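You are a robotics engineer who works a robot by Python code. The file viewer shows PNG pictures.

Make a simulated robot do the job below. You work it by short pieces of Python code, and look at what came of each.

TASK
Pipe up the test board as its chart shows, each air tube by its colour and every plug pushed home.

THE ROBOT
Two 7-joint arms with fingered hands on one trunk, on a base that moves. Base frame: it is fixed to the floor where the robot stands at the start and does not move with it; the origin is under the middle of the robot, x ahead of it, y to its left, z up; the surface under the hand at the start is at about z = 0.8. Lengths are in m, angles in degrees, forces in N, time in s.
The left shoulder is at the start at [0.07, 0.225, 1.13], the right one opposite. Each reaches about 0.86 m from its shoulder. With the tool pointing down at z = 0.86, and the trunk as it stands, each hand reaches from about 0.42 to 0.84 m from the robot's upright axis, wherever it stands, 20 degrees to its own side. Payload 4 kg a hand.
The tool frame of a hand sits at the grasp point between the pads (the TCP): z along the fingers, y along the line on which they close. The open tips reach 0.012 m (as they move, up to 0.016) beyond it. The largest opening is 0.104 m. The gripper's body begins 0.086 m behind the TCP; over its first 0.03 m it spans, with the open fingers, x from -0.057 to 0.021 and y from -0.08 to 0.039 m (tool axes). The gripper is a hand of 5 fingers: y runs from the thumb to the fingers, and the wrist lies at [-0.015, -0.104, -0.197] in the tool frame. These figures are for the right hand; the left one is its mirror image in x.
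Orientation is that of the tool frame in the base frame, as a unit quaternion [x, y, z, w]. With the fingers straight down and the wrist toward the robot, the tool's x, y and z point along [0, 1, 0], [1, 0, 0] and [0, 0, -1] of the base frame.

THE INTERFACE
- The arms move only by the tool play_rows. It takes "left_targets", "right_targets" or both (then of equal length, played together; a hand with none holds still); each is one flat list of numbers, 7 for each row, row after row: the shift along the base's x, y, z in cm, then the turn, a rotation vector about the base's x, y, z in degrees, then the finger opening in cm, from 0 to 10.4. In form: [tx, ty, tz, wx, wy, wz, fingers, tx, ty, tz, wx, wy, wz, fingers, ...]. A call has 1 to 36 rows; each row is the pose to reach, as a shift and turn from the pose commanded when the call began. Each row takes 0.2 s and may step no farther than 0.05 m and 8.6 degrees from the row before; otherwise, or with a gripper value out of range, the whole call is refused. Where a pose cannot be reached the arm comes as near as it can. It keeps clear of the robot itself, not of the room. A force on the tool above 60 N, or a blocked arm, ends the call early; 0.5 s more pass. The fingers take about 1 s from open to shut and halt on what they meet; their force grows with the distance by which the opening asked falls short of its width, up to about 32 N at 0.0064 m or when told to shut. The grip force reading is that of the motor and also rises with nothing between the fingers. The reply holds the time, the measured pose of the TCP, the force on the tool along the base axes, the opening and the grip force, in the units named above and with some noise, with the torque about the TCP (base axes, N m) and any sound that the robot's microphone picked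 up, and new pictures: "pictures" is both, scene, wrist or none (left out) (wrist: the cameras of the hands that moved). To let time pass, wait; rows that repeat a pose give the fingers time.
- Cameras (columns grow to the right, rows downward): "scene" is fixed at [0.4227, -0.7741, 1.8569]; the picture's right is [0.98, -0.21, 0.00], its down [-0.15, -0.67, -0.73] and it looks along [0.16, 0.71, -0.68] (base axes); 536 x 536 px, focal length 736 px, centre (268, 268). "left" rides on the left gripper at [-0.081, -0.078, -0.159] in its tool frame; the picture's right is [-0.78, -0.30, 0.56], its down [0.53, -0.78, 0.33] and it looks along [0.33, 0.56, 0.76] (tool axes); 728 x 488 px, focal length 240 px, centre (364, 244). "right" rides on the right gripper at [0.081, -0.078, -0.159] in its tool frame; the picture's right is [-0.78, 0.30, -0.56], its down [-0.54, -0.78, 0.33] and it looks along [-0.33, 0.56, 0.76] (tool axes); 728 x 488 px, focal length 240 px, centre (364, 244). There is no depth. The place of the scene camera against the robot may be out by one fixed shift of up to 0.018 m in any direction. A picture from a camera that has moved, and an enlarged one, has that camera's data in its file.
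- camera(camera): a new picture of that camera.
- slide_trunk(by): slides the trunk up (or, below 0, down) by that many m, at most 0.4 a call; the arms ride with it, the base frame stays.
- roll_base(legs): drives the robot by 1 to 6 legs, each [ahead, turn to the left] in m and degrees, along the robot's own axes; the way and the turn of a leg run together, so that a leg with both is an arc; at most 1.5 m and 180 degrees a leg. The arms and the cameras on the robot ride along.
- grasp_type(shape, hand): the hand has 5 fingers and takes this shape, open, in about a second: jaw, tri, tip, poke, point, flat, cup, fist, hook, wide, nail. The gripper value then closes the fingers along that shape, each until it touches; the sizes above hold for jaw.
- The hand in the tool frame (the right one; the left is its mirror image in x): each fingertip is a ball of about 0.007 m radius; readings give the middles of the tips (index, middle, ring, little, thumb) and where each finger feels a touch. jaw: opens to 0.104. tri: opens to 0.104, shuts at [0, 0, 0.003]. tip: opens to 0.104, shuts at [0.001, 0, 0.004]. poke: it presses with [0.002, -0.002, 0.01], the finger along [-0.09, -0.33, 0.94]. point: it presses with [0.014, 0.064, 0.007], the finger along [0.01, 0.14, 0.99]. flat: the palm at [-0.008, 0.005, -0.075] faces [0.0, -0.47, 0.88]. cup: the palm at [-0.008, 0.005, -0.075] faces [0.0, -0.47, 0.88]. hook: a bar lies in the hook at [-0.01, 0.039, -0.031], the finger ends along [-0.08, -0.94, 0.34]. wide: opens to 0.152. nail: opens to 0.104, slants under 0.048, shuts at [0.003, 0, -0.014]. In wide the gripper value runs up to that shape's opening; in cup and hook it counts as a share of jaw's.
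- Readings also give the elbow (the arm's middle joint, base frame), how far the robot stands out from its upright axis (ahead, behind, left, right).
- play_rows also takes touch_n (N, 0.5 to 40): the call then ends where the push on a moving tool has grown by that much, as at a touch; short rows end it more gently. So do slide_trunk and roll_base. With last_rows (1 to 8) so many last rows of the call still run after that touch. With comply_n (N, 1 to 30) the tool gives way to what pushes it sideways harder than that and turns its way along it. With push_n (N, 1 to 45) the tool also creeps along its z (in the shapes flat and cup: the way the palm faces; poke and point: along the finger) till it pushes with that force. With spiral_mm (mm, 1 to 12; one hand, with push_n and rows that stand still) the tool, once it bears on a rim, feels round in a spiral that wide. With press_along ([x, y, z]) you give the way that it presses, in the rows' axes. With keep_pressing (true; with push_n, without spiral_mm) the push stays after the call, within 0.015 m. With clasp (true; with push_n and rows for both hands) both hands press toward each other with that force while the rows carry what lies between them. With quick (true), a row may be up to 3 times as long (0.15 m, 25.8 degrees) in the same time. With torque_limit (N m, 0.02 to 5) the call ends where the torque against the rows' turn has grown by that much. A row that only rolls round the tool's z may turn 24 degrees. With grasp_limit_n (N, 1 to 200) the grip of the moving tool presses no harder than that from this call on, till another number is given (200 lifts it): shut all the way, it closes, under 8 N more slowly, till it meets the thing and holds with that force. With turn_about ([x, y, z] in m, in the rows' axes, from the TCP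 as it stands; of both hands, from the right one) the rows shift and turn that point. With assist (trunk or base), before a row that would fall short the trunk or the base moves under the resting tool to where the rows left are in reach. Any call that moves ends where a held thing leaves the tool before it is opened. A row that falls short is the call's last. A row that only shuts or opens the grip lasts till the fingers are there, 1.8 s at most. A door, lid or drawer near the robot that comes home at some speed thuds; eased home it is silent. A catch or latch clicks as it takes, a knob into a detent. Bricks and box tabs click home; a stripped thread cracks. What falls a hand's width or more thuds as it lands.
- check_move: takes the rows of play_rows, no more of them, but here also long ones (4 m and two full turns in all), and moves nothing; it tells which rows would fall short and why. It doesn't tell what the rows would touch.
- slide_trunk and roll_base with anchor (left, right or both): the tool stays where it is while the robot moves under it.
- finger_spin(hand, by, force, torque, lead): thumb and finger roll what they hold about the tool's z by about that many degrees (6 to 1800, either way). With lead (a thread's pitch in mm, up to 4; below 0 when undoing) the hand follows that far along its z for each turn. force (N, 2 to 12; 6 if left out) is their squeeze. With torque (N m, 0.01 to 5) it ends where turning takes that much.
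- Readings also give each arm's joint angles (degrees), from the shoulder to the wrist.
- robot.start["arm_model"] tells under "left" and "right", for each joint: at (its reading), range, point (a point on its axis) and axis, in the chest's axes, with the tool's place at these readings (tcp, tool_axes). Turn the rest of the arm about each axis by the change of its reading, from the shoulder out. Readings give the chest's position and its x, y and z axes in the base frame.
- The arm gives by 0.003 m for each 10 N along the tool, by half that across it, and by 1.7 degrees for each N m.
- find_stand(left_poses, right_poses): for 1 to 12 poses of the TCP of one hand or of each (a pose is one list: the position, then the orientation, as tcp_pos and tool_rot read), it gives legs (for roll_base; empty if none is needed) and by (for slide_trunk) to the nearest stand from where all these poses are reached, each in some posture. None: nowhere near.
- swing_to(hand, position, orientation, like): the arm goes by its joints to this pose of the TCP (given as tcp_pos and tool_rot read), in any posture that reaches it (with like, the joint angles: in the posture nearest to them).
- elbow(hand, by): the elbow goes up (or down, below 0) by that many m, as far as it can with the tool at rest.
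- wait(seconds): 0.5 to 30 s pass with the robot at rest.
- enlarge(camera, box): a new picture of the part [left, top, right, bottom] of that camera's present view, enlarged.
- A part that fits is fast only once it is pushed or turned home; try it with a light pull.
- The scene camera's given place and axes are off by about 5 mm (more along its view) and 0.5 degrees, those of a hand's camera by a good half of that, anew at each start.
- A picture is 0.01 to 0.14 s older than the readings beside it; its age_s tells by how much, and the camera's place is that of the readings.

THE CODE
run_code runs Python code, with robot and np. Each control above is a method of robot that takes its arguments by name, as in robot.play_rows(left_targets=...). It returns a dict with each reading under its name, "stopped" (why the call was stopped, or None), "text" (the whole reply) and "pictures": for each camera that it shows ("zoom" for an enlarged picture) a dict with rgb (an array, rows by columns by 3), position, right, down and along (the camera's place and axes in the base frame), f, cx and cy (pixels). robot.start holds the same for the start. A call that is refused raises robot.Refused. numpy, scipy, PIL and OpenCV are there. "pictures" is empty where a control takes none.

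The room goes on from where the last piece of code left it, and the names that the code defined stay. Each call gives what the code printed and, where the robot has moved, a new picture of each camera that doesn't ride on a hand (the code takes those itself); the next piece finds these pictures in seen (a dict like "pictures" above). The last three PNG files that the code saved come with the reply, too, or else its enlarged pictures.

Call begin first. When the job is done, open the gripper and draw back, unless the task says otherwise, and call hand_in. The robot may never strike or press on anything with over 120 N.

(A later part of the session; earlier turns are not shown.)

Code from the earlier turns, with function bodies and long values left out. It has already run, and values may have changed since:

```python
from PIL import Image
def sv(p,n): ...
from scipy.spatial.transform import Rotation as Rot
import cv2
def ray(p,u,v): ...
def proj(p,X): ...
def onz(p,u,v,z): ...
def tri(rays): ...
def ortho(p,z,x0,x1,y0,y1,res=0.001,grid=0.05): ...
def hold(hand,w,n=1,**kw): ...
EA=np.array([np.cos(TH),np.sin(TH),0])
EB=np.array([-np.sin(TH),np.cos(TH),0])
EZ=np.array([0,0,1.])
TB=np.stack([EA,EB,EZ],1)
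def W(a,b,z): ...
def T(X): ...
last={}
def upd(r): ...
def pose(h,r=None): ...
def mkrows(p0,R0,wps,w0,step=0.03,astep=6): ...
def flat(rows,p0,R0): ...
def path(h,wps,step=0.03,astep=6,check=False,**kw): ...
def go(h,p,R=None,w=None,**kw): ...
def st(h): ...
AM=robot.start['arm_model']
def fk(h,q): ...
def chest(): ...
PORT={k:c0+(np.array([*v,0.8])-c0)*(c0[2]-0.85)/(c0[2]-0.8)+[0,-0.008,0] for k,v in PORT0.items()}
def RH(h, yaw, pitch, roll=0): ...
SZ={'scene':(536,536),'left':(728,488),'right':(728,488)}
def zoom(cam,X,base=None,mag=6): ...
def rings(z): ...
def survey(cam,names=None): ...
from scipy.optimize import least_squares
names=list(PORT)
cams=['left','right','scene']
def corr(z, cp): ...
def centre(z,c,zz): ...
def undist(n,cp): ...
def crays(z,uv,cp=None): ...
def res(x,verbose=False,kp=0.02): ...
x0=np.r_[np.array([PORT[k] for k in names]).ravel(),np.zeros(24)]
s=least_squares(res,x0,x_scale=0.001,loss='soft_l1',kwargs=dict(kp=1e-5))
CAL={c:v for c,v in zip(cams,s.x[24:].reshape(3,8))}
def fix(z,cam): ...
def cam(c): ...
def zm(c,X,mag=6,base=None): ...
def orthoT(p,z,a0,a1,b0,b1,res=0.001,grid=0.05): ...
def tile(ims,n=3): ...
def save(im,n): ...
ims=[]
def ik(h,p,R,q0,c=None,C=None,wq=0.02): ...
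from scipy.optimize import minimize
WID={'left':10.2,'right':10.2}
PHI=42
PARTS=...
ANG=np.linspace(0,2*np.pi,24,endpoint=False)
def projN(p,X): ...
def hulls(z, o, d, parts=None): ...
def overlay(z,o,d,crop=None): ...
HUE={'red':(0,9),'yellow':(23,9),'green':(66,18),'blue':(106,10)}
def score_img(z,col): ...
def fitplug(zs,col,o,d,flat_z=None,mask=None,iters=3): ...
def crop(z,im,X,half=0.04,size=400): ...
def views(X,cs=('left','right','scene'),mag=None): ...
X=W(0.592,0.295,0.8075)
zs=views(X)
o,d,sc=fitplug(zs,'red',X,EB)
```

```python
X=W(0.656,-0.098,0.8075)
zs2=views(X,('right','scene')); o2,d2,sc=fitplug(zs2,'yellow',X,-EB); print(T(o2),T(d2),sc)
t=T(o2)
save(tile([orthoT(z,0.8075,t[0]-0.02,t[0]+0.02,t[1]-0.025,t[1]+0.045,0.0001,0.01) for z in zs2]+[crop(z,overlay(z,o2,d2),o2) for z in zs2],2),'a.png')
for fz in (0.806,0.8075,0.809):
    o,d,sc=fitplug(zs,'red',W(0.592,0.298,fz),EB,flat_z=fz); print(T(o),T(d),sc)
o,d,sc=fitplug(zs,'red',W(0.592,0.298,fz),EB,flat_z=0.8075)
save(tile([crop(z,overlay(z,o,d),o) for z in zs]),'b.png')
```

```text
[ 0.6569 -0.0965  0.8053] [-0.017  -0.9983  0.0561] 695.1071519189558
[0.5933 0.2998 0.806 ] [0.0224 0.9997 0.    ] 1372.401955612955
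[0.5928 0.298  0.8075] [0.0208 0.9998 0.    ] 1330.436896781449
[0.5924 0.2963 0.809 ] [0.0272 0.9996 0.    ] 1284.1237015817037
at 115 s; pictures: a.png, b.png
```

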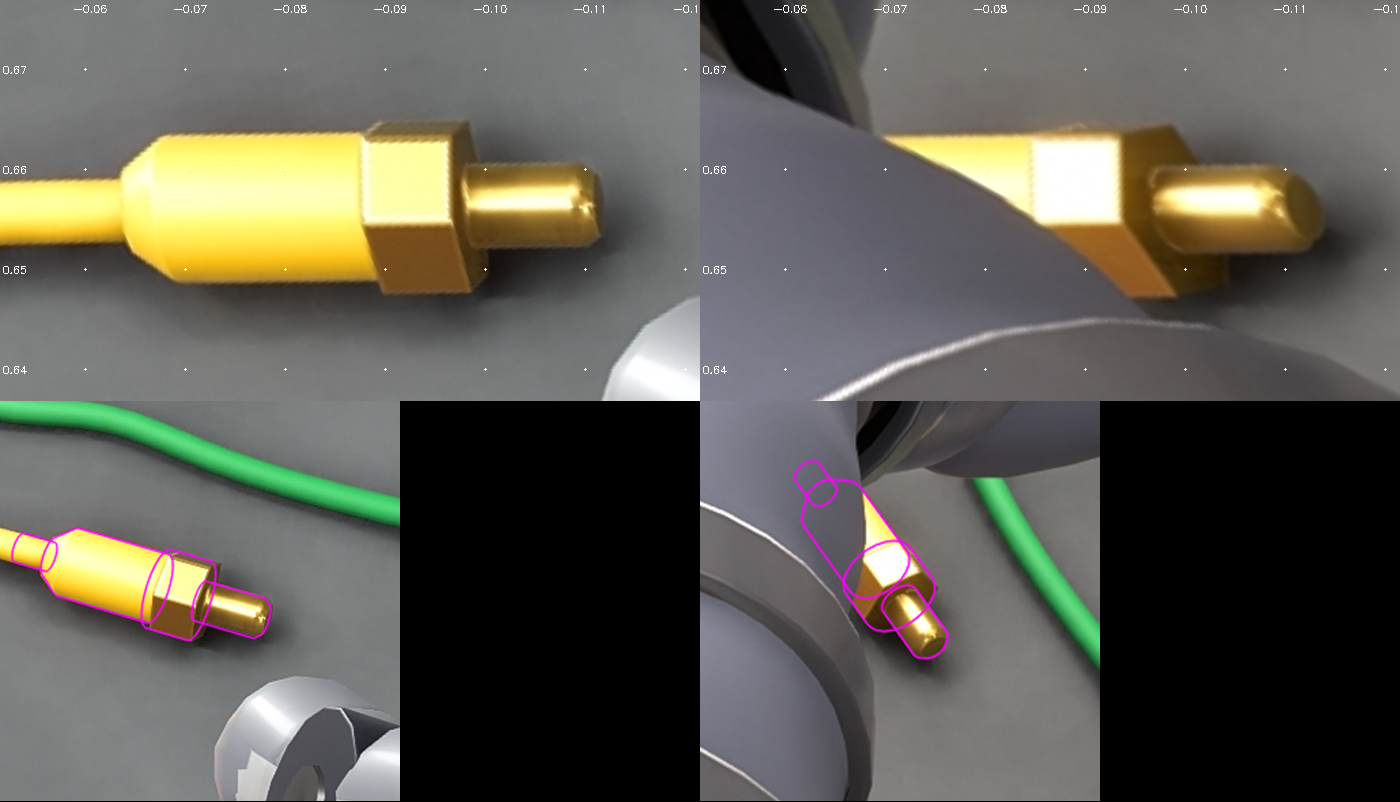

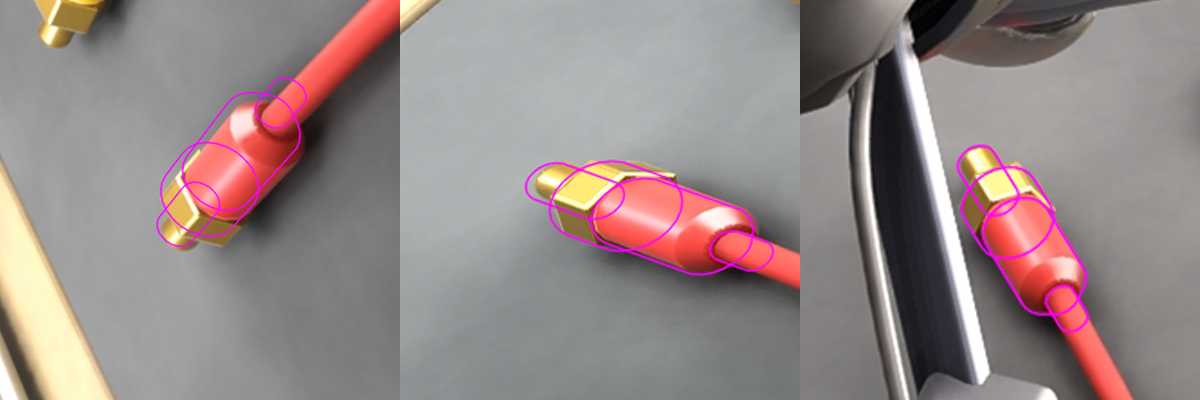

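```python
GP=np.array([0,0,0.0035])
def fine(h,p,R,n=3,tol=0.0006,**kw):
    for i in range(n):
        p1,R1=pose(h)
        if np.linalg.norm(p1-p)<tol and np.degrees(Rot.from_matrix(R1@R.T).magnitude())<0.4: break
        rows=mkrows(p1,R1,[(p,R)],WID[h]); rows.append(rows[-1])
        r=upd(robot.play_rows(**{h+'_targets':flat(rows,p1,R1)},**kw))
        if r['stopped']: print('STOPPED',r['stopped']); break
def tips(h):
    p,R=pose(h); return np.array([T(p+R@np.array(t)) for t in last[h+'_fingertips']])
R=RH('left',-90-1,180-PHI); G=W(0.593,0.281,0.8075)
go('left',G-R@GP+[0,0,0.025],R); fine('left',G-R@GP+[0,0,0.025],R); st('left')
save(zm('left',G,3),'a.png')
r=go('left',G-R@GP+[0,0,-0.006],R,step=0.002,touch_n=2.5); st('left'); print(tips('left')[[0,4]])
print(r['text'])
save(tile([crop(z,z['rgb'],G,0.05,500) for z in views(G)]),'b.png')
```

```text
off by 0.002905767680241814 0.18196637374588717
left T [0.5929 0.2771 0.8343] q [68.4, 39.5, -110.7, 116.4, 14.0, -107.8, 69.2] F [0.6, 0.6, 0.1] w 0.0352 gf 0.0 elbow [0.446  0.4253 1.1004]
STOPPED stopped in row 15 (left hand): the force on the tool changed by as much as was asked; the commanded pose now lies on the row's line, as far along as the tool got
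off by 0.00710726549208241 0.34333704091582756
left T [0.592  0.2795 0.8108] q [65.7, 38.7, -111.2, 113.1, 12.3, -105.7, 70.4] F [-1.3, -0.4, 1.8] w 0.0352 gf 0.0 elbow [0.4427 0.4228 1.0884]
[[0.6169 0.2817 0.8079]
 [0.5666 0.283  0.8095]]
t: 120.7
left_tcp_pos: [0.4995, 0.4232, 0.8108]
left_tool_rot: [0.561, 0.722, 0.25, -0.319]
left_wrist_force: [-1.3, -0.4, 1.8]
left_ft_torque: [0.0, -0.05, -0.01]
left_width: 0.0352
left_gripper_force: 0.0
left_shape: tip
left_fingertips: [[-0.0005, 0.0248, 0.0039], [0.0095, -0.0043, -0.0468], [0.0249, -0.0074, -0.0553], [0.0368, -0.0078, -0.062], [0.0012, -0.0255, 0.0032]]
left_touch: [[-0.0032, 0.0273, 0.0132], -, -, -, -]
left_joint angles: [65.7, 38.7, -111.2, 113.1, 12.3, -105.7, 70.4]
left_elbow: [0.3182, 0.523, 1.0884]
right_tcp_pos: [0.6183, 0.0009, 1.0018]
right_tool_rot: [0.581, 0.756, 0.184, -0.237]
right_wrist_force: [0.7, 0.0, 1.2]
right_ft_torque: [0.03, 0.01, 0.02]
right_width: 0.0341
right_gripper_force: 0.1
right_shape: tip
right_fingertips: [[0.0002, 0.0256, 0.0045], [-0.009, -0.0036, -0.0468], [-0.0252, -0.0064, -0.0558], [-0.0359, -0.0075, -0.0614], [0.0005, -0.0257, 0.0035]]
right_joint angles: [105.5, 73.5, -118.2, 132.2, -126.0, 33.8, -90.4]
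right_elbow: [0.4508, -0.4342, 1.2259]
left joints allow a turn about the tool's z of: [240.0, -70.0]
trunk travel left (down, up): [-0.7, 0.24]
robot x, y, heading: [0.1281, 0.0383, 15.4]
stands out: [0.51, 0.27, 0.489, 0.608]
chest position: [0.1317, 0.0366, 1.2037]
chest axes: [[0.9634, 0.268, 0.0], [-0.268, 0.9634, 0.0001], [0.0, -0.0001, 1.0]]
stopped in row 15 (left hand): the force on the tool changed by as much as was asked; the commanded pose now lies on the row's line, as far along as the tool got
at 121 s; pictures: scene, a.png, b.png
```

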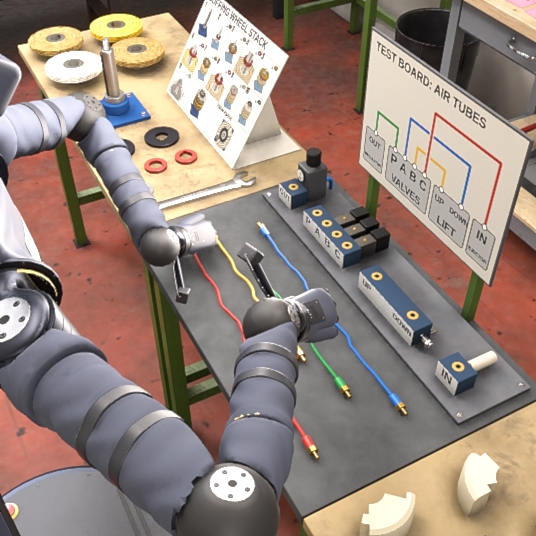

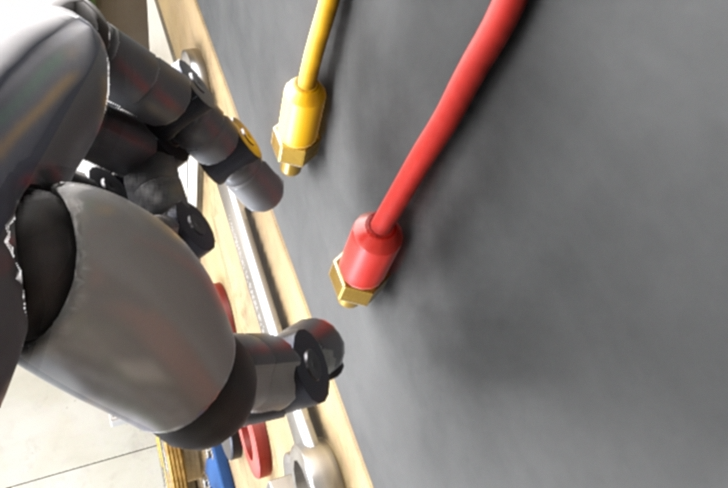

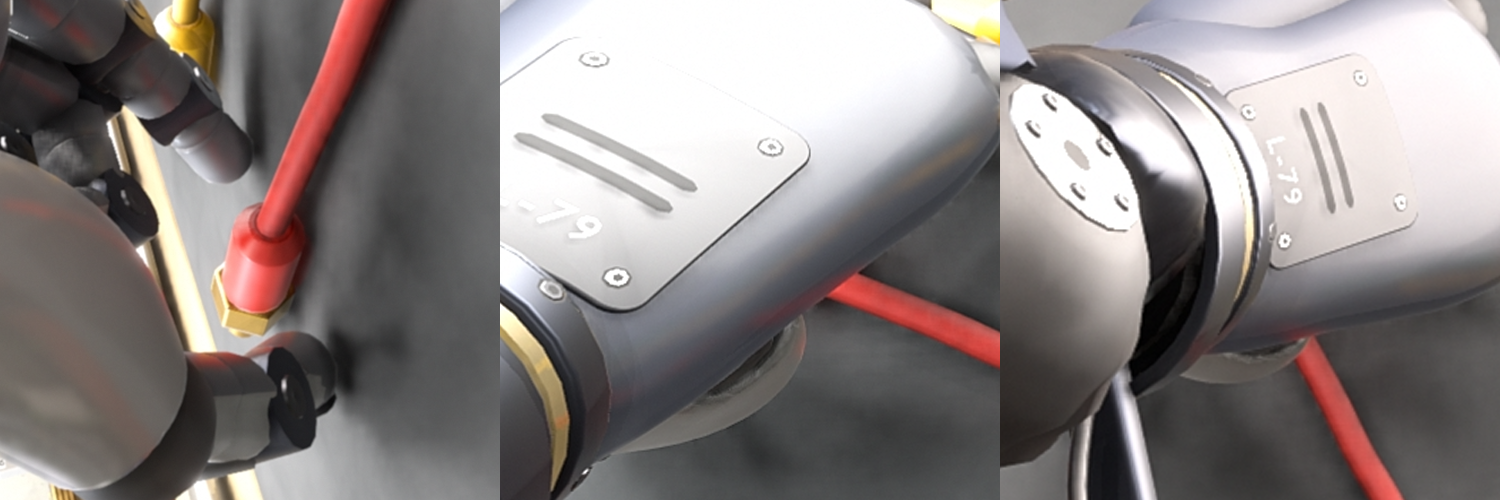

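```python
def grip(h,w,n=1,**kw):
    r=upd(robot.play_rows(**{h+'_targets':[0,0,0,0,0,0,w]*n},**kw)); WID[h]=w
    if r['stopped']: print('STOPPED',r['stopped'])
    return r
def info(h):
    print(h,'w',last[h+'_width'],'gf',last[h+'_gripper_force'],'F',last[h+'_wrist_force'],'mean',last.get(h+'_mean force'),'tips',np.array(last[h+'_fingertips'])[[0,4]].tolist(),'touch',[l for l in last['text'].split('\n') if l.startswith(h+'_touch') or 'sound' in l or 'click' in l])
r=grip('left',0,2,grasp_limit_n=7); info('left'); z1=zm('left',G,4)
r=grip('left',0,3,grasp_limit_n=200); info('left'); z2=zm('left',G,4)
print(tips('left')[[0,4]])
p,R=pose('left')
go('left',p+[0,0,0.03],step=0.008); info('left'); z3=zm('left',G+[0,0,0.03],4)
save(tile([z1,z2,z3],2),'a.png')
```

```text
left w 0.0204 gf 0.0 F [0.3, 0.0, 1.6] mean [0.22, -0.17, 0.93] tips [[0.0002, 0.016, 0.0043], [0.0, -0.018, 0.0031]] touch ['left_touch: [[-0.0031, 0.0178, 0.0127], -, -, -, -]']
left w 0.0093 gf 31.8 F [0.2, 0.7, 2.9] mean [0.34, 0.49, 2.36] tips [[-0.0008, 0.0112, 0.0035], [-0.0004, -0.0129, 0.0023]] touch ['left_touch: [[0.0, 0.007, 0.0029], -, -, -, [-0.001, -0.0089, 0.003]]']
[[0.6032 0.2815 0.8083]
 [0.5791 0.2812 0.8093]]
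left w 0.0107 gf 14.9 F [-0.3, -0.1, 0.6] mean [0.34, 0.49, 2.36] tips [[-0.0008, 0.0112, 0.0035], [-0.0014, -0.0145, 0.0025]] touch ['left_touch: [[0.0003, 0.0073, 0.0027], -, -, -, [-0.0017, -0.0104, 0.0049]]']
at 124 s; pictures: scene, a.png
```

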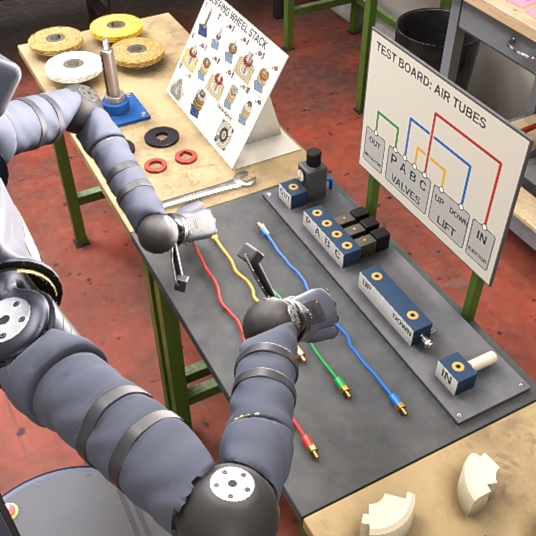

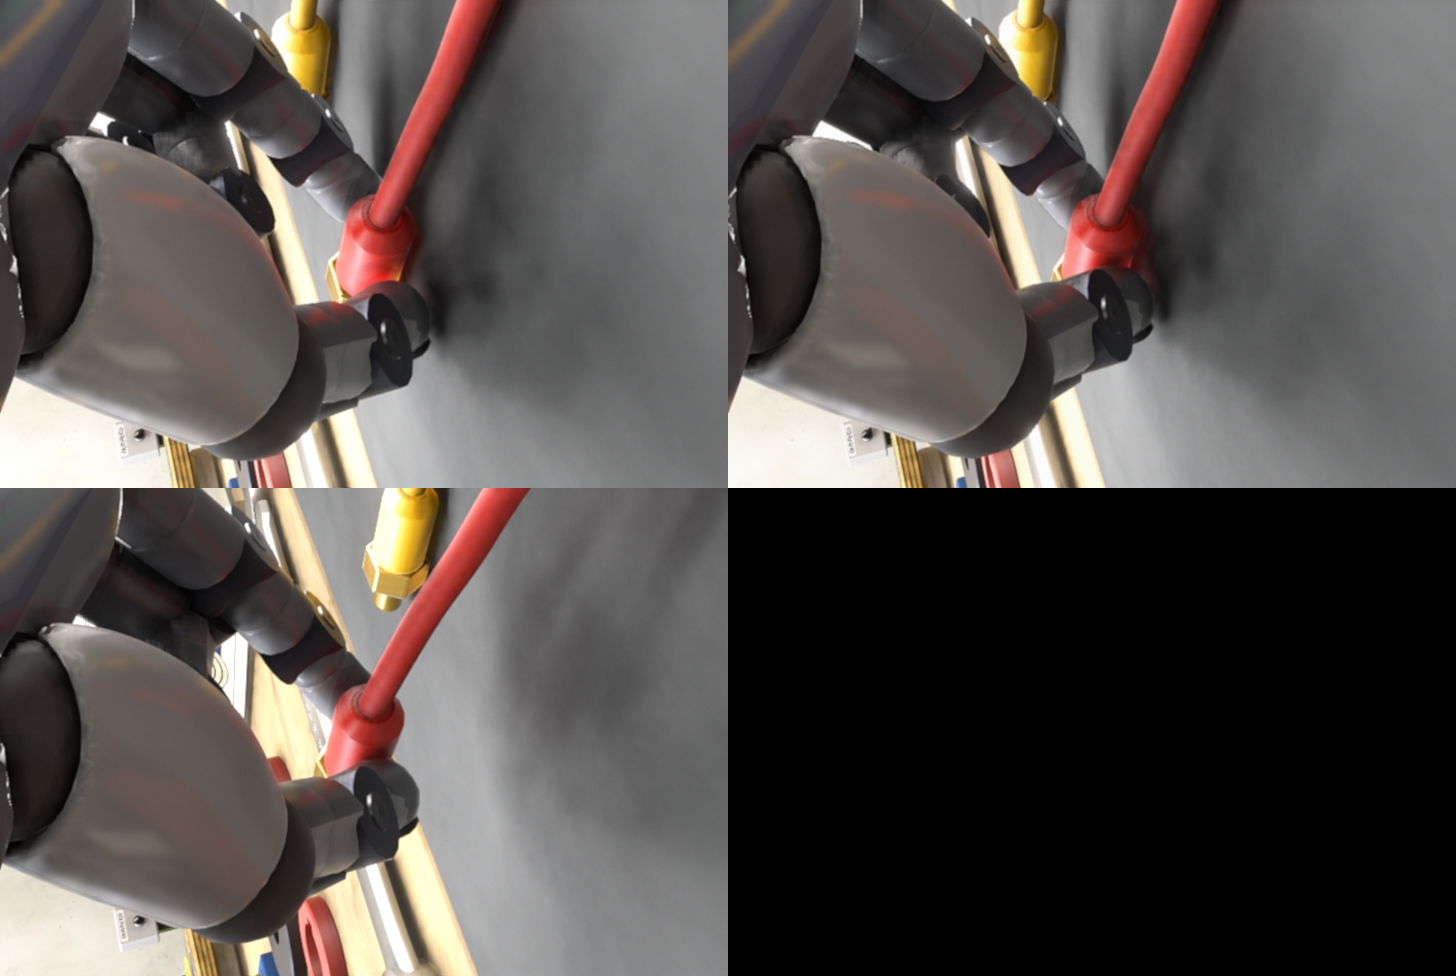

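```python
upd(robot.wait(seconds=1)); info('left')
z0=zm('left',pose('left')[0],4)
r=path('left',[(W(0.62,0.25,0.88),RH('left',-90,100)),(W(0.70,0.16,0.91),RH('left',-65,PHI))],step=0.015,astep=5)
upd(robot.wait(seconds=1)); info('left'); st('left')
p,R=pose('left'); X=p+R@GP-[0,0,0.019]
zs=views(X); o,d,sc=fitplug(zs[1:],'red',X,-EZ); print(T(o),T(d),sc, R.T@(o-p),R.T@d)
save(tile([z0,zm('left',p,4)]),'a.png')
save(tile([crop(z,overlay(z,o,d),o-d*0.01,0.05,500) for z in zs]),'b.png'); save(cam('right'),'c.png')
```

```text
left w 0.0107 gf 14.2 F [0.6, 0.7, 0.5] mean [-0.05, -0.32, -0.57] tips [[-0.0008, 0.0112, 0.0035], [-0.0014, -0.0145, 0.0025]] touch ['left_touch: [[-0.0006, 0.0069, 0.003], -, -, -, [-0.0023, -0.0099, 0.0036]]']
left w 0.0108 gf 14.9 F [-0.3, 0.2, 0.0] mean [-0.38, 0.19, -0.4] tips [[-0.0008, 0.0112, 0.0035], [0.001, -0.0139, 0.002]] touch ['left_touch: [[-0.0003, 0.0069, 0.0021], -, -, -, [-0.0002, -0.0083, 0.0034]]']
left T [0.6987 0.1602 0.9096] q [50.9, 58.3, -75.9, 115.0, 13.4, -40.6, 124.9] F [-0.3, 0.2, 0.0] w 0.0108 gf 14.9 elbow [0.3511 0.5014 1.0879]
[0.7018 0.1595 0.8873] [ 0.005   0.0652 -0.9979] 542.8529057771015 [0.0152 0.0024 0.0164] [0.7786 0.0284 0.6269]
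at 131 s; pictures: scene, a.png, b.png, c.png
```

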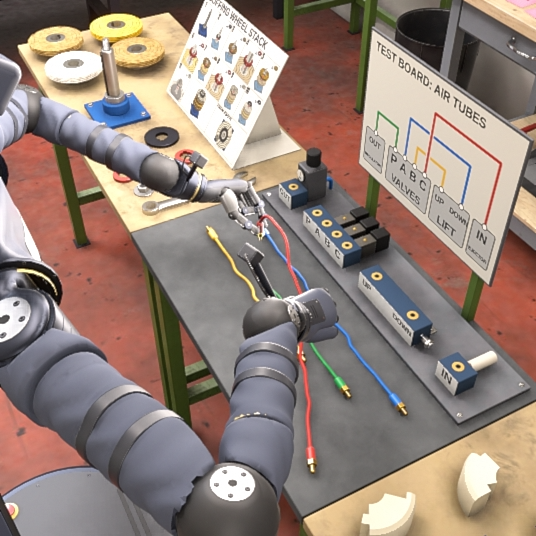

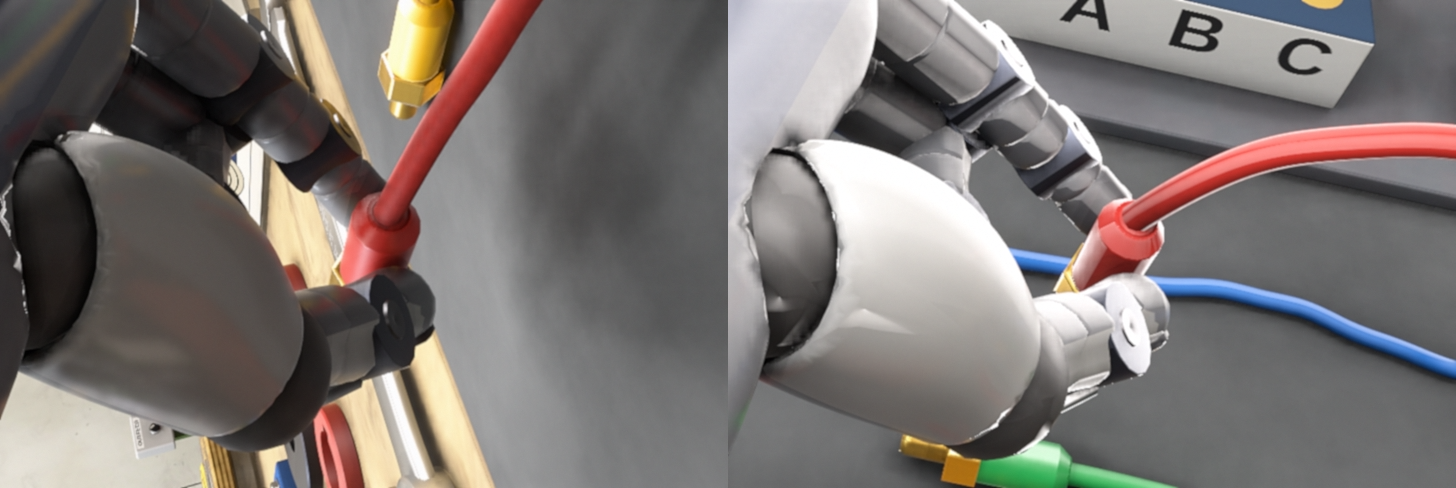

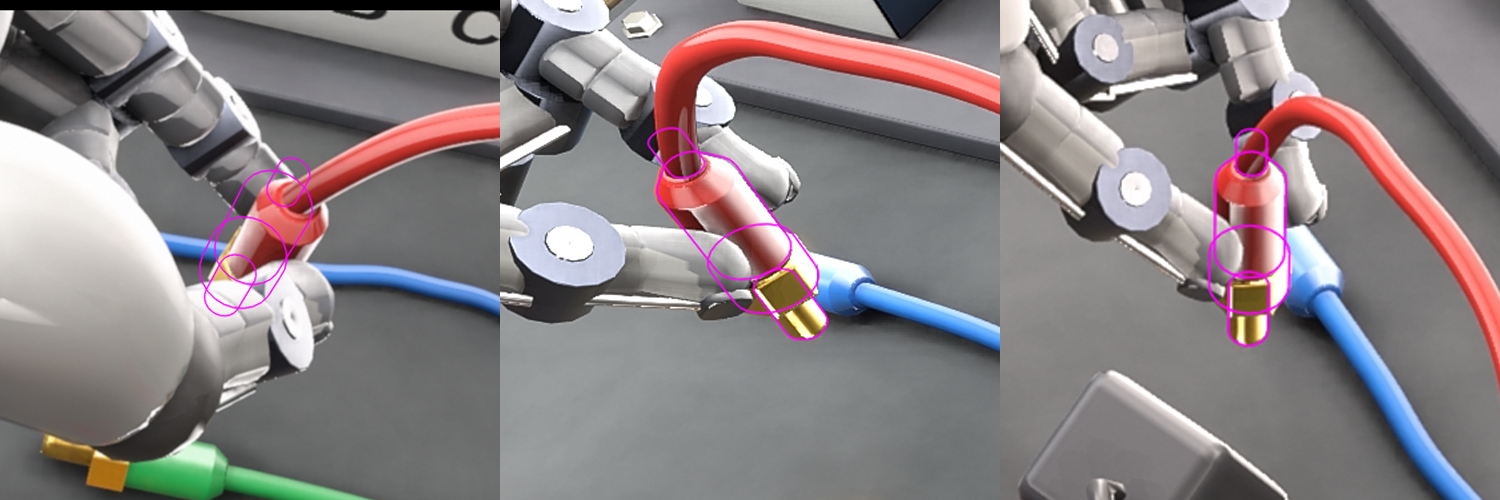

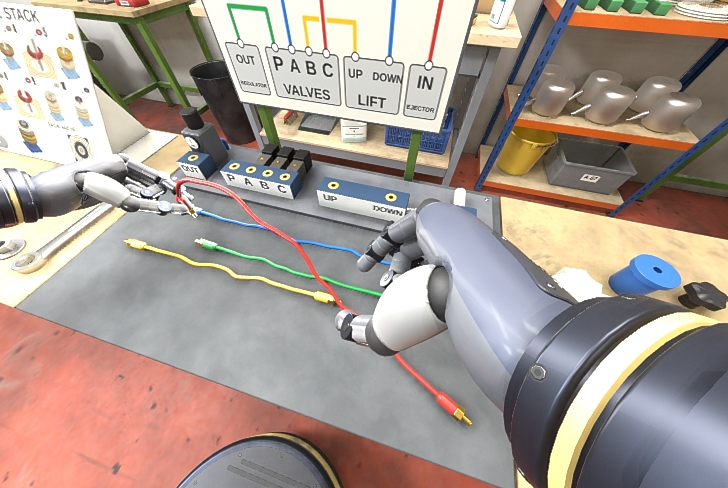

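```python
o,d,sc=fitplug(zs,'red',X,-EZ); print(T(o),T(d),sc, R.T@(o-p),R.T@d)
HOLD={'left':(R.T@(o-p),R.T@d)}
def pose_for(h,seat,Rn):
    # tool pose that puts the held plug's seat face at `seat`, pin straight down, nearest to Rn
    ol,dl=HOLD[h]; dw=Rn@dl; ax=np.cross(dw,-EZ); ang=np.arcsin(min(1,np.linalg.norm(ax)))
    R=(Rot.from_rotvec(ax/(np.linalg.norm(ax)+1e-12)*ang).as_matrix())@Rn
    return seat-R@ol,R
def portmask(z):
    m=np.zeros(z['rgb'].shape[:2],np.uint8)
    for k,P in PORT.items():
        if (P-z['position'])@z['along']<0.02: continue
        pts=projN(z,P+0.012*(np.outer(np.cos(ANG),EA)+np.outer(np.sin(ANG),EB)))
        if np.abs(pts).max()<5000: cv2.fillConvexPoly(m,np.round(pts).astype(np.int32),1)
    return m>0
def measure(h,col,cs=('left','right','scene'),name='b.png',iters=3,setit=True):
    upd(robot.wait(seconds=0.5))
    p,R=pose(h); o=p+R@HOLD[h][0]; d=R@HOLD[h][1]
    zs=views(o-d*0.005,cs); o,d,sc=fitplug(zs,col,o,d,mask=portmask,iters=iters)
    print('seat',T(o),'dir',T(d),'score',round(sc),'in tool',R.T@(o-p),R.T@d)
    if setit: HOLD[h]=(R.T@(o-p),R.T@d)
    ims=[]
    for z in zs:
        im=overlay(z,o,d)
        for k,P in PORT.items():
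            if np.linalg.norm(P-o)<0.07:
                pts=projN(z,P+0.0105*(np.outer(np.cos(ANG),EA)+np.outer(np.sin(ANG),EB)))
                cv2.polylines(im,[np.round((pts-0.5)*16).astype(np.int32)],True,(0,255,255),1,cv2.LINE_AA,4)
        ims.append(crop(z,im,o+d*0.003,0.05,500))
    save(tile(ims),name); return o,d,zs
pp,RR=pose_for('left',PORT['C']+[0,0,0.035],RH('left',-65,PHI))
path('left',[(W(0.78,0.14,0.92),RR),(pp,RR)],step=0.012); fine('left',pp,RR); st('left'); info('left')
go('right',W(0.70,-0.22,0.97),RH('right',110,55)); st('right')
o,d,zs=measure('left','red'); save(cam('right'),'c.png')
```

```text
[0.7005 0.1571 0.8898] [ 0.028   0.1046 -0.9941] 747.8469997196154 [0.0123 0.0003 0.016 ] [0.7935 0.0657 0.605 ]
left T [0.8624 0.0907 0.9052] q [64.6, 32.1, -81.2, 74.2, 34.5, -26.7, 111.3] F [0.2, 0.4, -0.2] w 0.0112 gf 14.1 elbow [0.4628 0.3885 1.0831]
left w 0.0112 gf 14.1 F [0.2, 0.4, -0.2] mean [-0.38, 0.19, -0.4] tips [[-0.0008, 0.0112, 0.0035], [-0.0013, -0.0142, 0.0019]] touch ['left_touch: [[-0.0002, 0.0074, 0.0035], -, -, -, [-0.0021, -0.0081, 0.0034]]']
off by 0.002019976296156368 0.21575504933028575
right T [ 0.7008 -0.2215  0.971 ] q [66.9, 63.2, -73.0, 92.7, -70.1, 45.6, -172.4] F [0.5, -0.2, 0.8] w 0.0341 gf 0.2 elbow [ 0.3617 -0.5058  1.1456]
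seat [0.8616 0.0866 0.8871] dir [-0.0819  0.01   -0.9966] score 1016 in tool [ 0.0123 -0.0019  0.0134] [ 0.8209 -0.0066  0.5711]
at 139 s; pictures: scene, b.png, c.png
```

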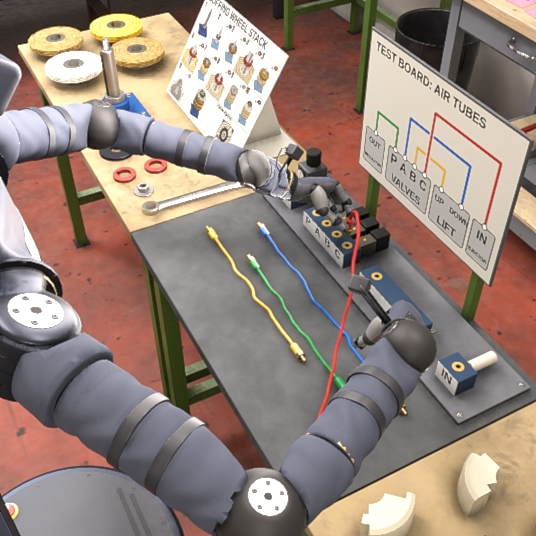

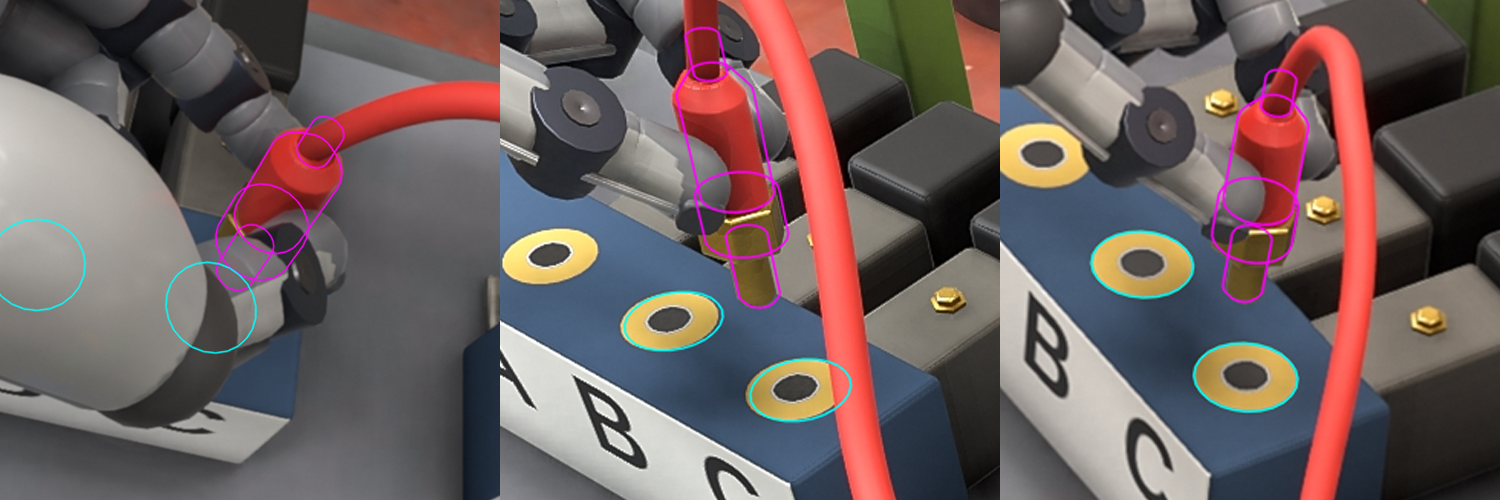

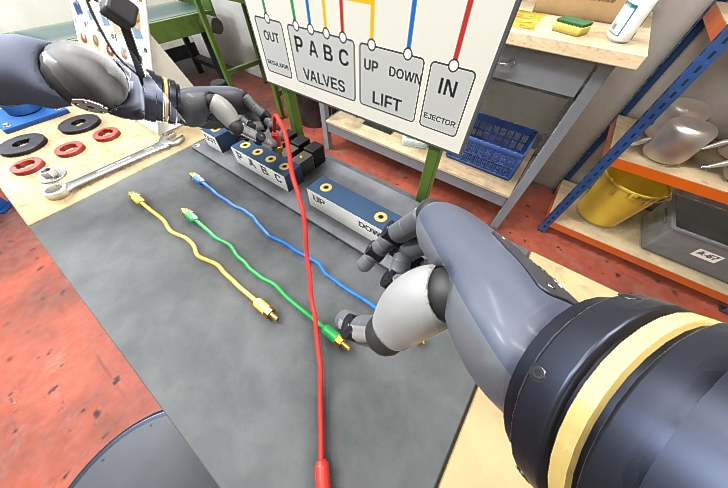

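```python
pp,RR=pose_for('left',PORT['C']+[0,0,0.019],pose('left')[1])
go('left',pp,RR,step=0.006); fine('left',pp,RR); st('left'); info('left')
o,d,zs=measure('left','red',iters=2); print('tip-port',T(o+d*0.014-PORT['C']))
```

```text
left T [0.8627 0.0905 0.8874] q [57.7, 31.1, -75.3, 73.1, 21.9, -23.1, 115.6] F [-0.9, 0.1, -0.2] w 0.0125 gf 14.9 elbow [0.4543 0.3827 1.0533]
left w 0.0125 gf 14.9 F [-0.9, 0.1, -0.2] mean [-0.18, -0.08, -0.09] tips [[-0.0008, 0.0112, 0.0035], [0.0006, -0.0142, 0.0021]] touch ['left_touch: [[0.0006, 0.0068, 0.0032], -, -, -, [0.0003, -0.0086, 0.0033]]']
seat [0.8626 0.0864 0.8686] dir [ 0.021  -0.0001 -0.9998] score 1039 in tool [ 0.0134 -0.0017  0.0136] [0.8171 0.016  0.5763]
tip-port [0.0004 0.0008 0.0043]
at 141 s; pictures: scene, b.png
```

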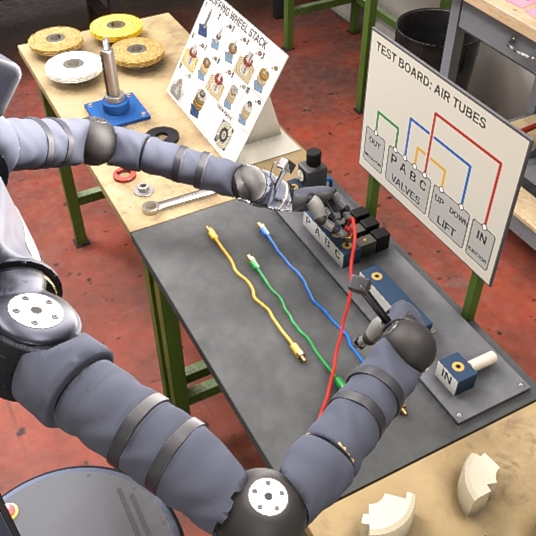

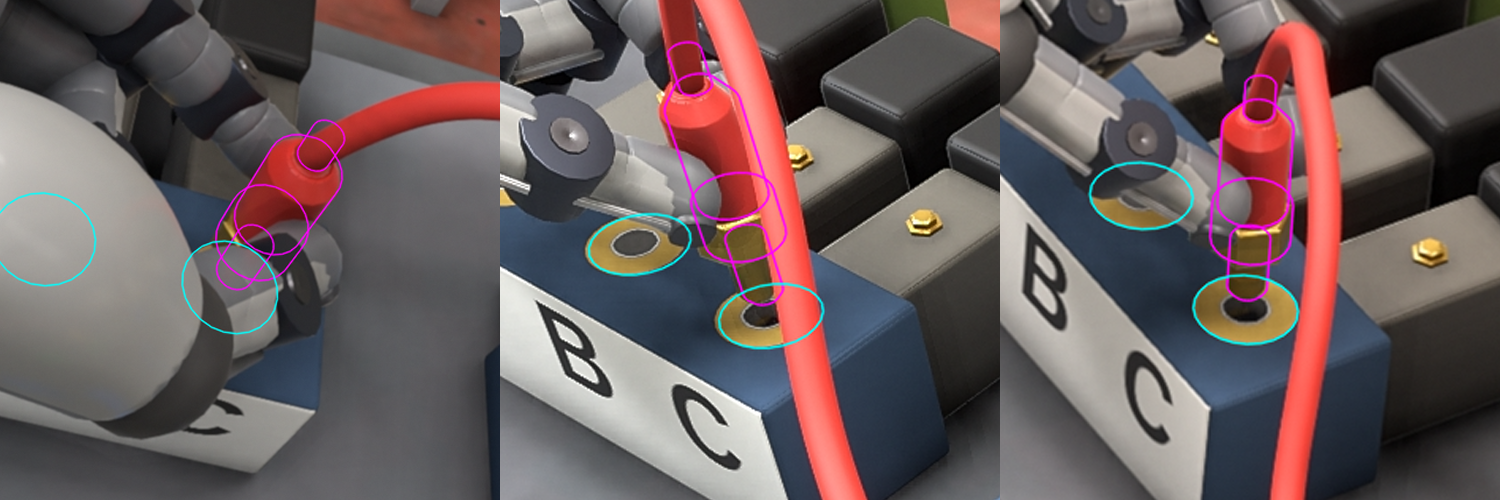

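```python
def sounds(r): return [l for l in r['text'].split('\n') if any(w in l.lower() for w in('sound','click','thud','heard','snap'))]
def seat(h):
    p,R=pose(h); return p+R@HOLD[h][0]
def rel(h,dv,n=1,tail=0,**kw):
    rows=[]
    for i in range(1,n+1): rows+=list(np.array(dv,float)*100*i/n)+[0,0,0,WID[h]]
    rows+=rows[-7:]*tail
    r=upd(robot.play_rows(**{h+'_targets':[float(x) for x in rows]},**kw))
    if r['stopped']: print('  stop:',r['stopped'][:70])
    if sounds(r): print('  SOUND',sounds(r))
    return r
def look(X,name='b.png',cs=('left','right','scene'),half=0.05):
    zs=views(X,cs); save(tile([crop(z,z['rgb'],X,half,500) for z in zs]),name); return zs
rel('left',W(-0.0004,-0.0006,0),1,1)
r=rel('left',[0,0,-0.016],16,touch_n=4); info('left'); print(T(seat('left')-PORT['C']))
upd(robot.wait(seconds=0.5)); info('left'); print(T(seat('left')-PORT['C']))
zs=look(PORT['C']+[0,0,0.012])
```

```text
stop: stopped in row 12 (left hand): the force on the tool changed by as muc
left w 0.0111 gf 25.5 F [-0.6, 0.2, 1.3] mean [0.24, 0.03, -0.24] tips [[-0.0008, 0.0112, 0.0035], [-0.0009, -0.0122, 0.002]] touch ['left_touch: [[-0.0008, 0.0067, 0.0028], -, -, -, [-0.001, -0.0071, 0.0023]]']
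[ 0.0002 -0.0007  0.0092]
left w 0.0111 gf 14.6 F [-0.2, -0.3, 0.7] mean [0.01, -0.48, 0.99] tips [[-0.0022, 0.0111, 0.0032], [-0.0003, -0.0129, 0.0014]] touch ['left_touch: [[-0.0015, 0.0069, 0.0028], -, -, -, [-0.0008, -0.0092, 0.0029]]']
[ 0.0001 -0.0007  0.0094]
at 145 s; pictures: scene, b.png
```

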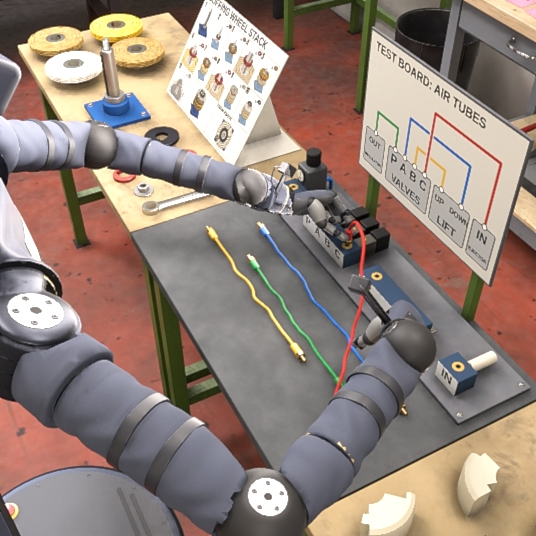

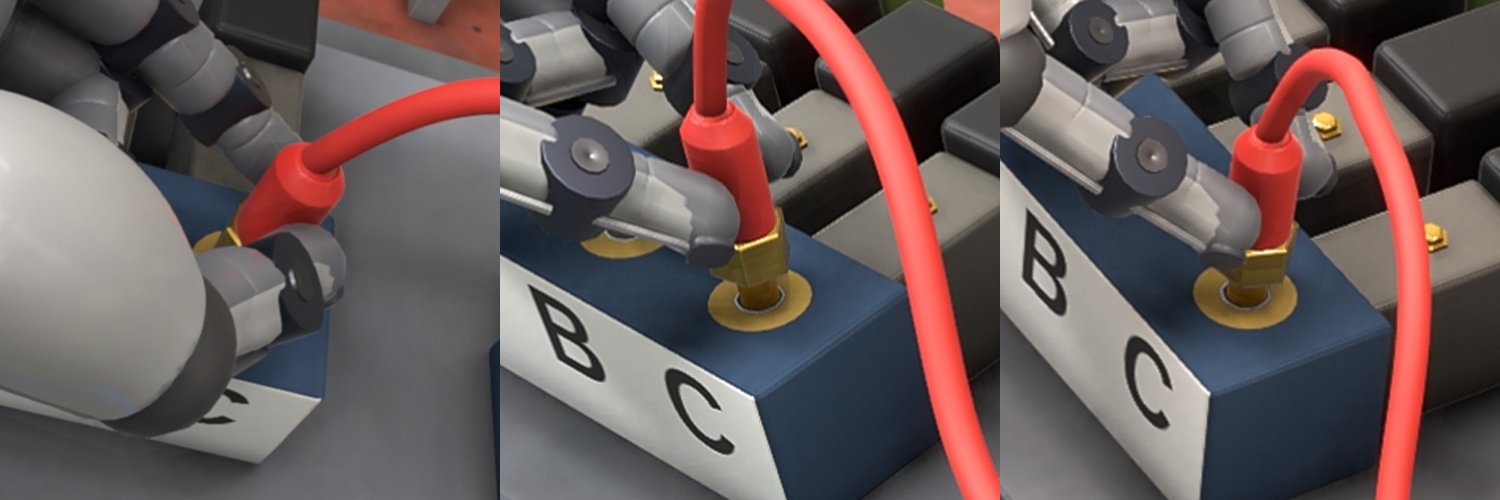

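```python
o,d,zs=measure('left','red',iters=2,name='a.png'); print('seat-port',T(o-PORT['C']))
r=rel('left',[0,0,-0.012],12,touch_n=10); info('left'); print(T(seat('left')-PORT['C']))
o,d,zs=measure('left','red',iters=2,setit=False); info('left'); print('seat-port',T(o-PORT['C']))
```

```text
seat [0.8624 0.0848 0.8615] dir [-0.0261  0.0417 -0.9988] score 853 in tool [ 0.0119 -0.0021  0.0126] [ 0.849  -0.0093  0.5283]
seat-port [-0.0001 -0.0008  0.0112]
left w 0.0102 gf 31.2 F [2.1, 1.1, 7.8] mean [-0.3, -0.58, 0.53] tips [[-0.0008, 0.0111, 0.0039], [-0.0024, -0.0114, 0.0013]] touch ['left_touch: [[-0.0009, 0.0081, 0.0028], -, -, -, [-0.0022, -0.0082, 0.002]]']
[-0.0004 -0.0015  0.0057]
seat [0.8635 0.0853 0.8572] dir [-0.0591  0.0105 -0.9982] score 770 in tool [ 0.0112 -0.0003  0.0114] [ 0.8436 -0.0567  0.534 ]
left w 0.0102 gf 32.3 F [1.2, 0.4, 8.5] mean [0.93, 0.49, 8.46] tips [[-0.0008, 0.0111, 0.0039], [-0.0023, -0.0117, 0.001]] touch ['left_touch: [[-0.0009, 0.0077, 0.0027], -, -, -, [-0.002, -0.0063, 0.0022]]']
seat-port [ 0.001  -0.0003  0.0068]
at 149 s; pictures: scene, a.png, b.png
```

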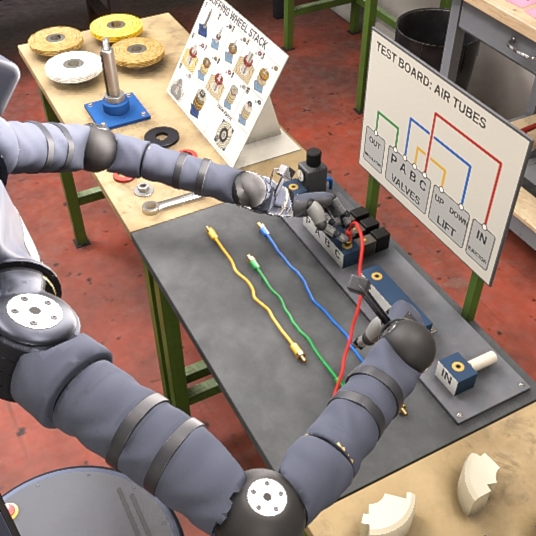

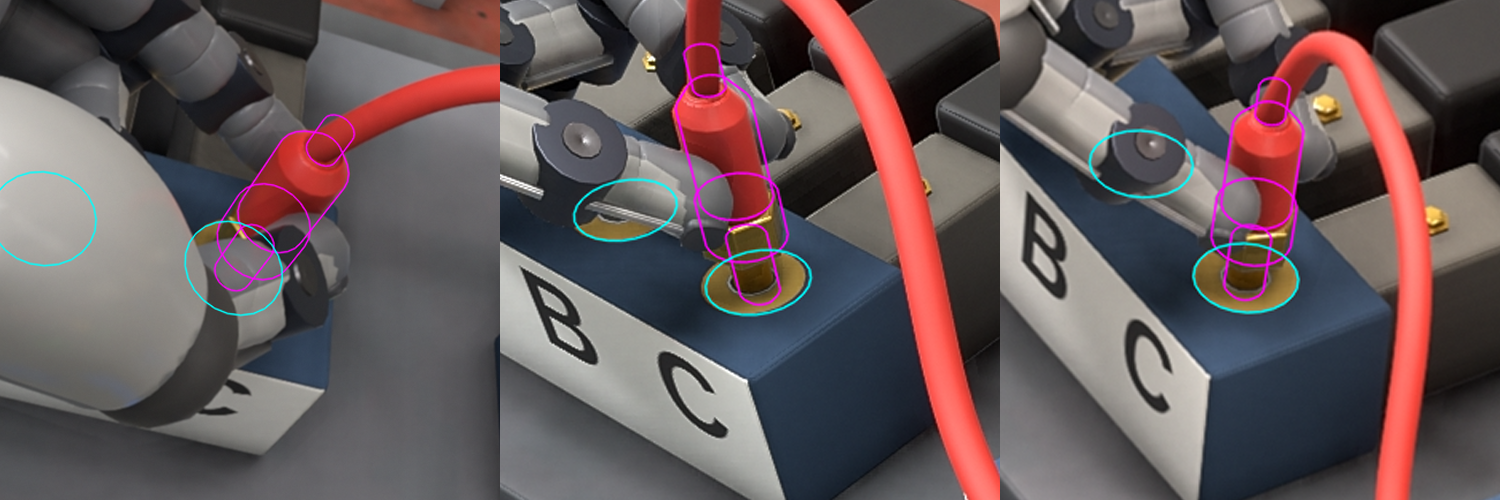

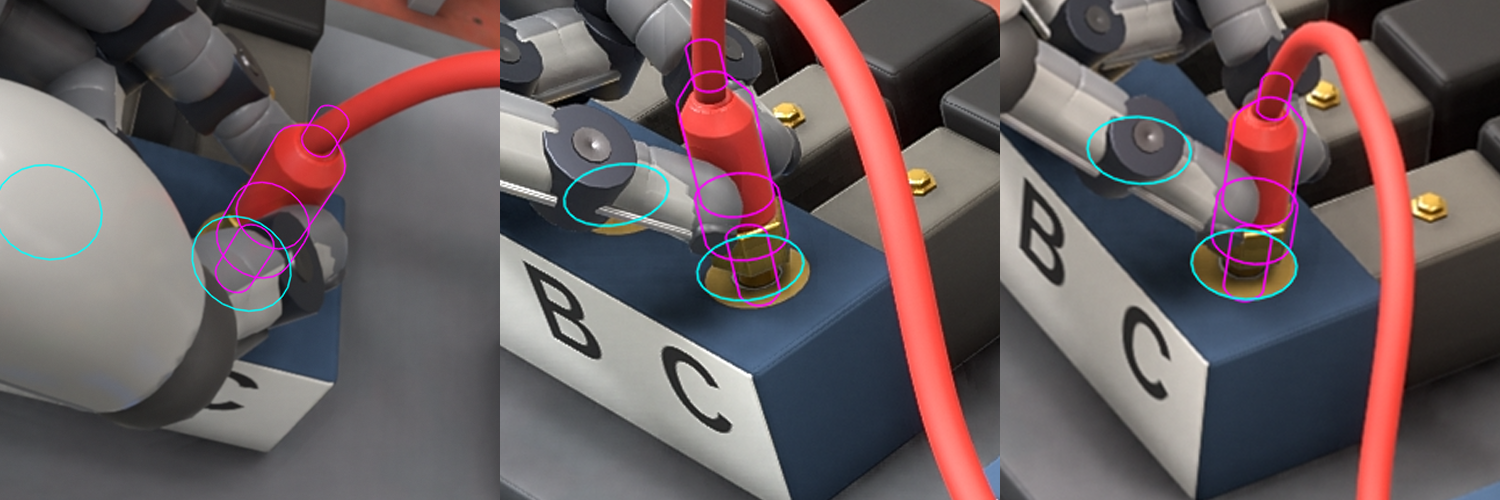

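```python
for i in range(5):
    r=rel('left',[0,0,-0.002],2,2)
    print(T(seat('left')-PORT['C']),r['left_mean force'],r['left_gripper_force'],np.array(r['left_fingertips'])[[0,4]].tolist())
    if r['left_mean force'][2]>22 or sounds(r): break
zs=look(PORT['C']+[0,0,0.012])
```

```text
[-0.0009 -0.0008  0.0045] [0.78, 0.17, 11.12] 31.6 [[-0.0024, 0.0108, 0.0035], [-0.0023, -0.0117, 0.001]]
[-0.0011 -0.0006  0.004 ] [1.2, 0.61, 12.55] 31.7 [[-0.0007, 0.0107, 0.0041], [-0.0023, -0.0117, 0.001]]
[-0.0012  0.0001  0.0043] [0.62, 0.36, 14.1] 32.5 [[-0.0007, 0.0107, 0.0041], [-0.0023, -0.0117, 0.001]]
[ 0.0009 -0.0006  0.0049] [-0.6, 0.04, 16.46] 31.8 [[-0.0007, 0.0107, 0.0041], [-0.0023, -0.0117, 0.001]]
  SOUND ['heard: snap']
[-0.0001  0.0001  0.0007] [-0.59, 1.14, 14.84] 32.6 [[-0.0007, 0.0107, 0.0041], [-0.0032, -0.0115, 0.0015]]
at 153 s; pictures: scene, b.png
```

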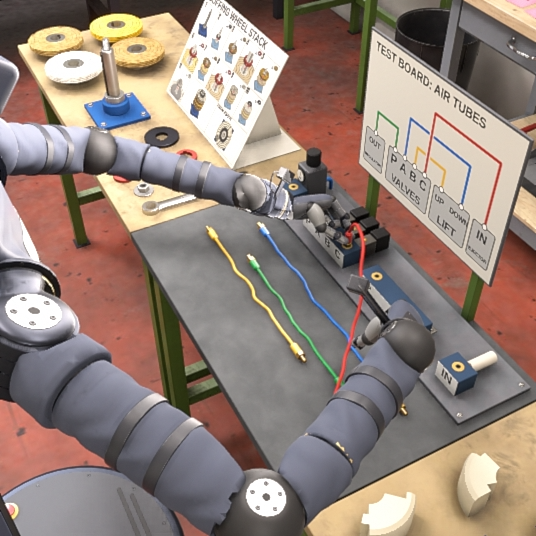

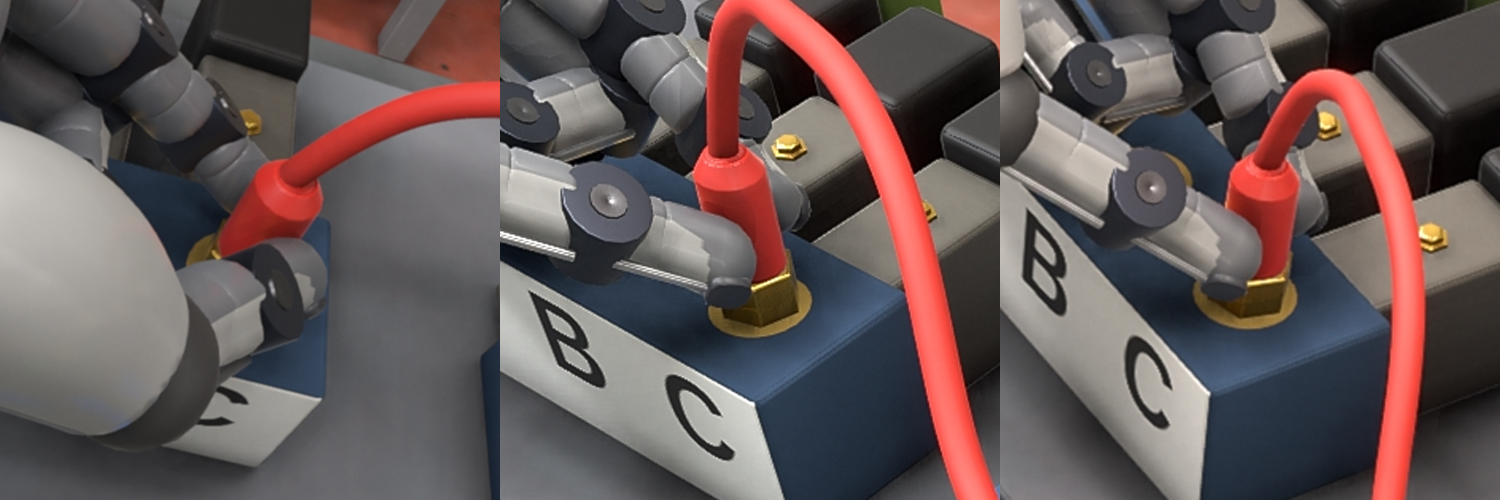

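```python
def unload(h,k,pull=3.0):
    for i in range(14):
        f=last[h+'_mean force'][2]
        if f<-pull: break
        r=rel(h,[0,0,0.004 if f>6 else 0.002],2,2)
        print('  up',T(seat(h)-PORT[k]),r[h+'_mean force'],r[h+'_gripper_force'])
        if seat(h)[2]-PORT[k][2]>0.006: print('PLUG RISES'); break
unload('left','C')
zs=look(PORT['C']+[0,0,0.012],'a.png')
```

```text
up [-0.0002  0.0001  0.001 ] [-0.28, 1.33, 9.43] 32.1
  up [ 0.0005 -0.0009  0.0016] [0.54, 0.84, 4.98] 31.8
  up [ 0.0003 -0.0012  0.0021] [0.37, 0.35, 2.79] 31.9
  up [ 0.0005 -0.0014  0.0027] [-0.69, 0.69, -0.37] 14.9
  up [ 0.0002 -0.0017  0.0023] [-0.18, -0.25, -1.97] 22.4
  up [ 0.0004 -0.002   0.0027] [-1.27, -1.11, -6.31] 32.1
at 160 s; pictures: scene, a.png
```

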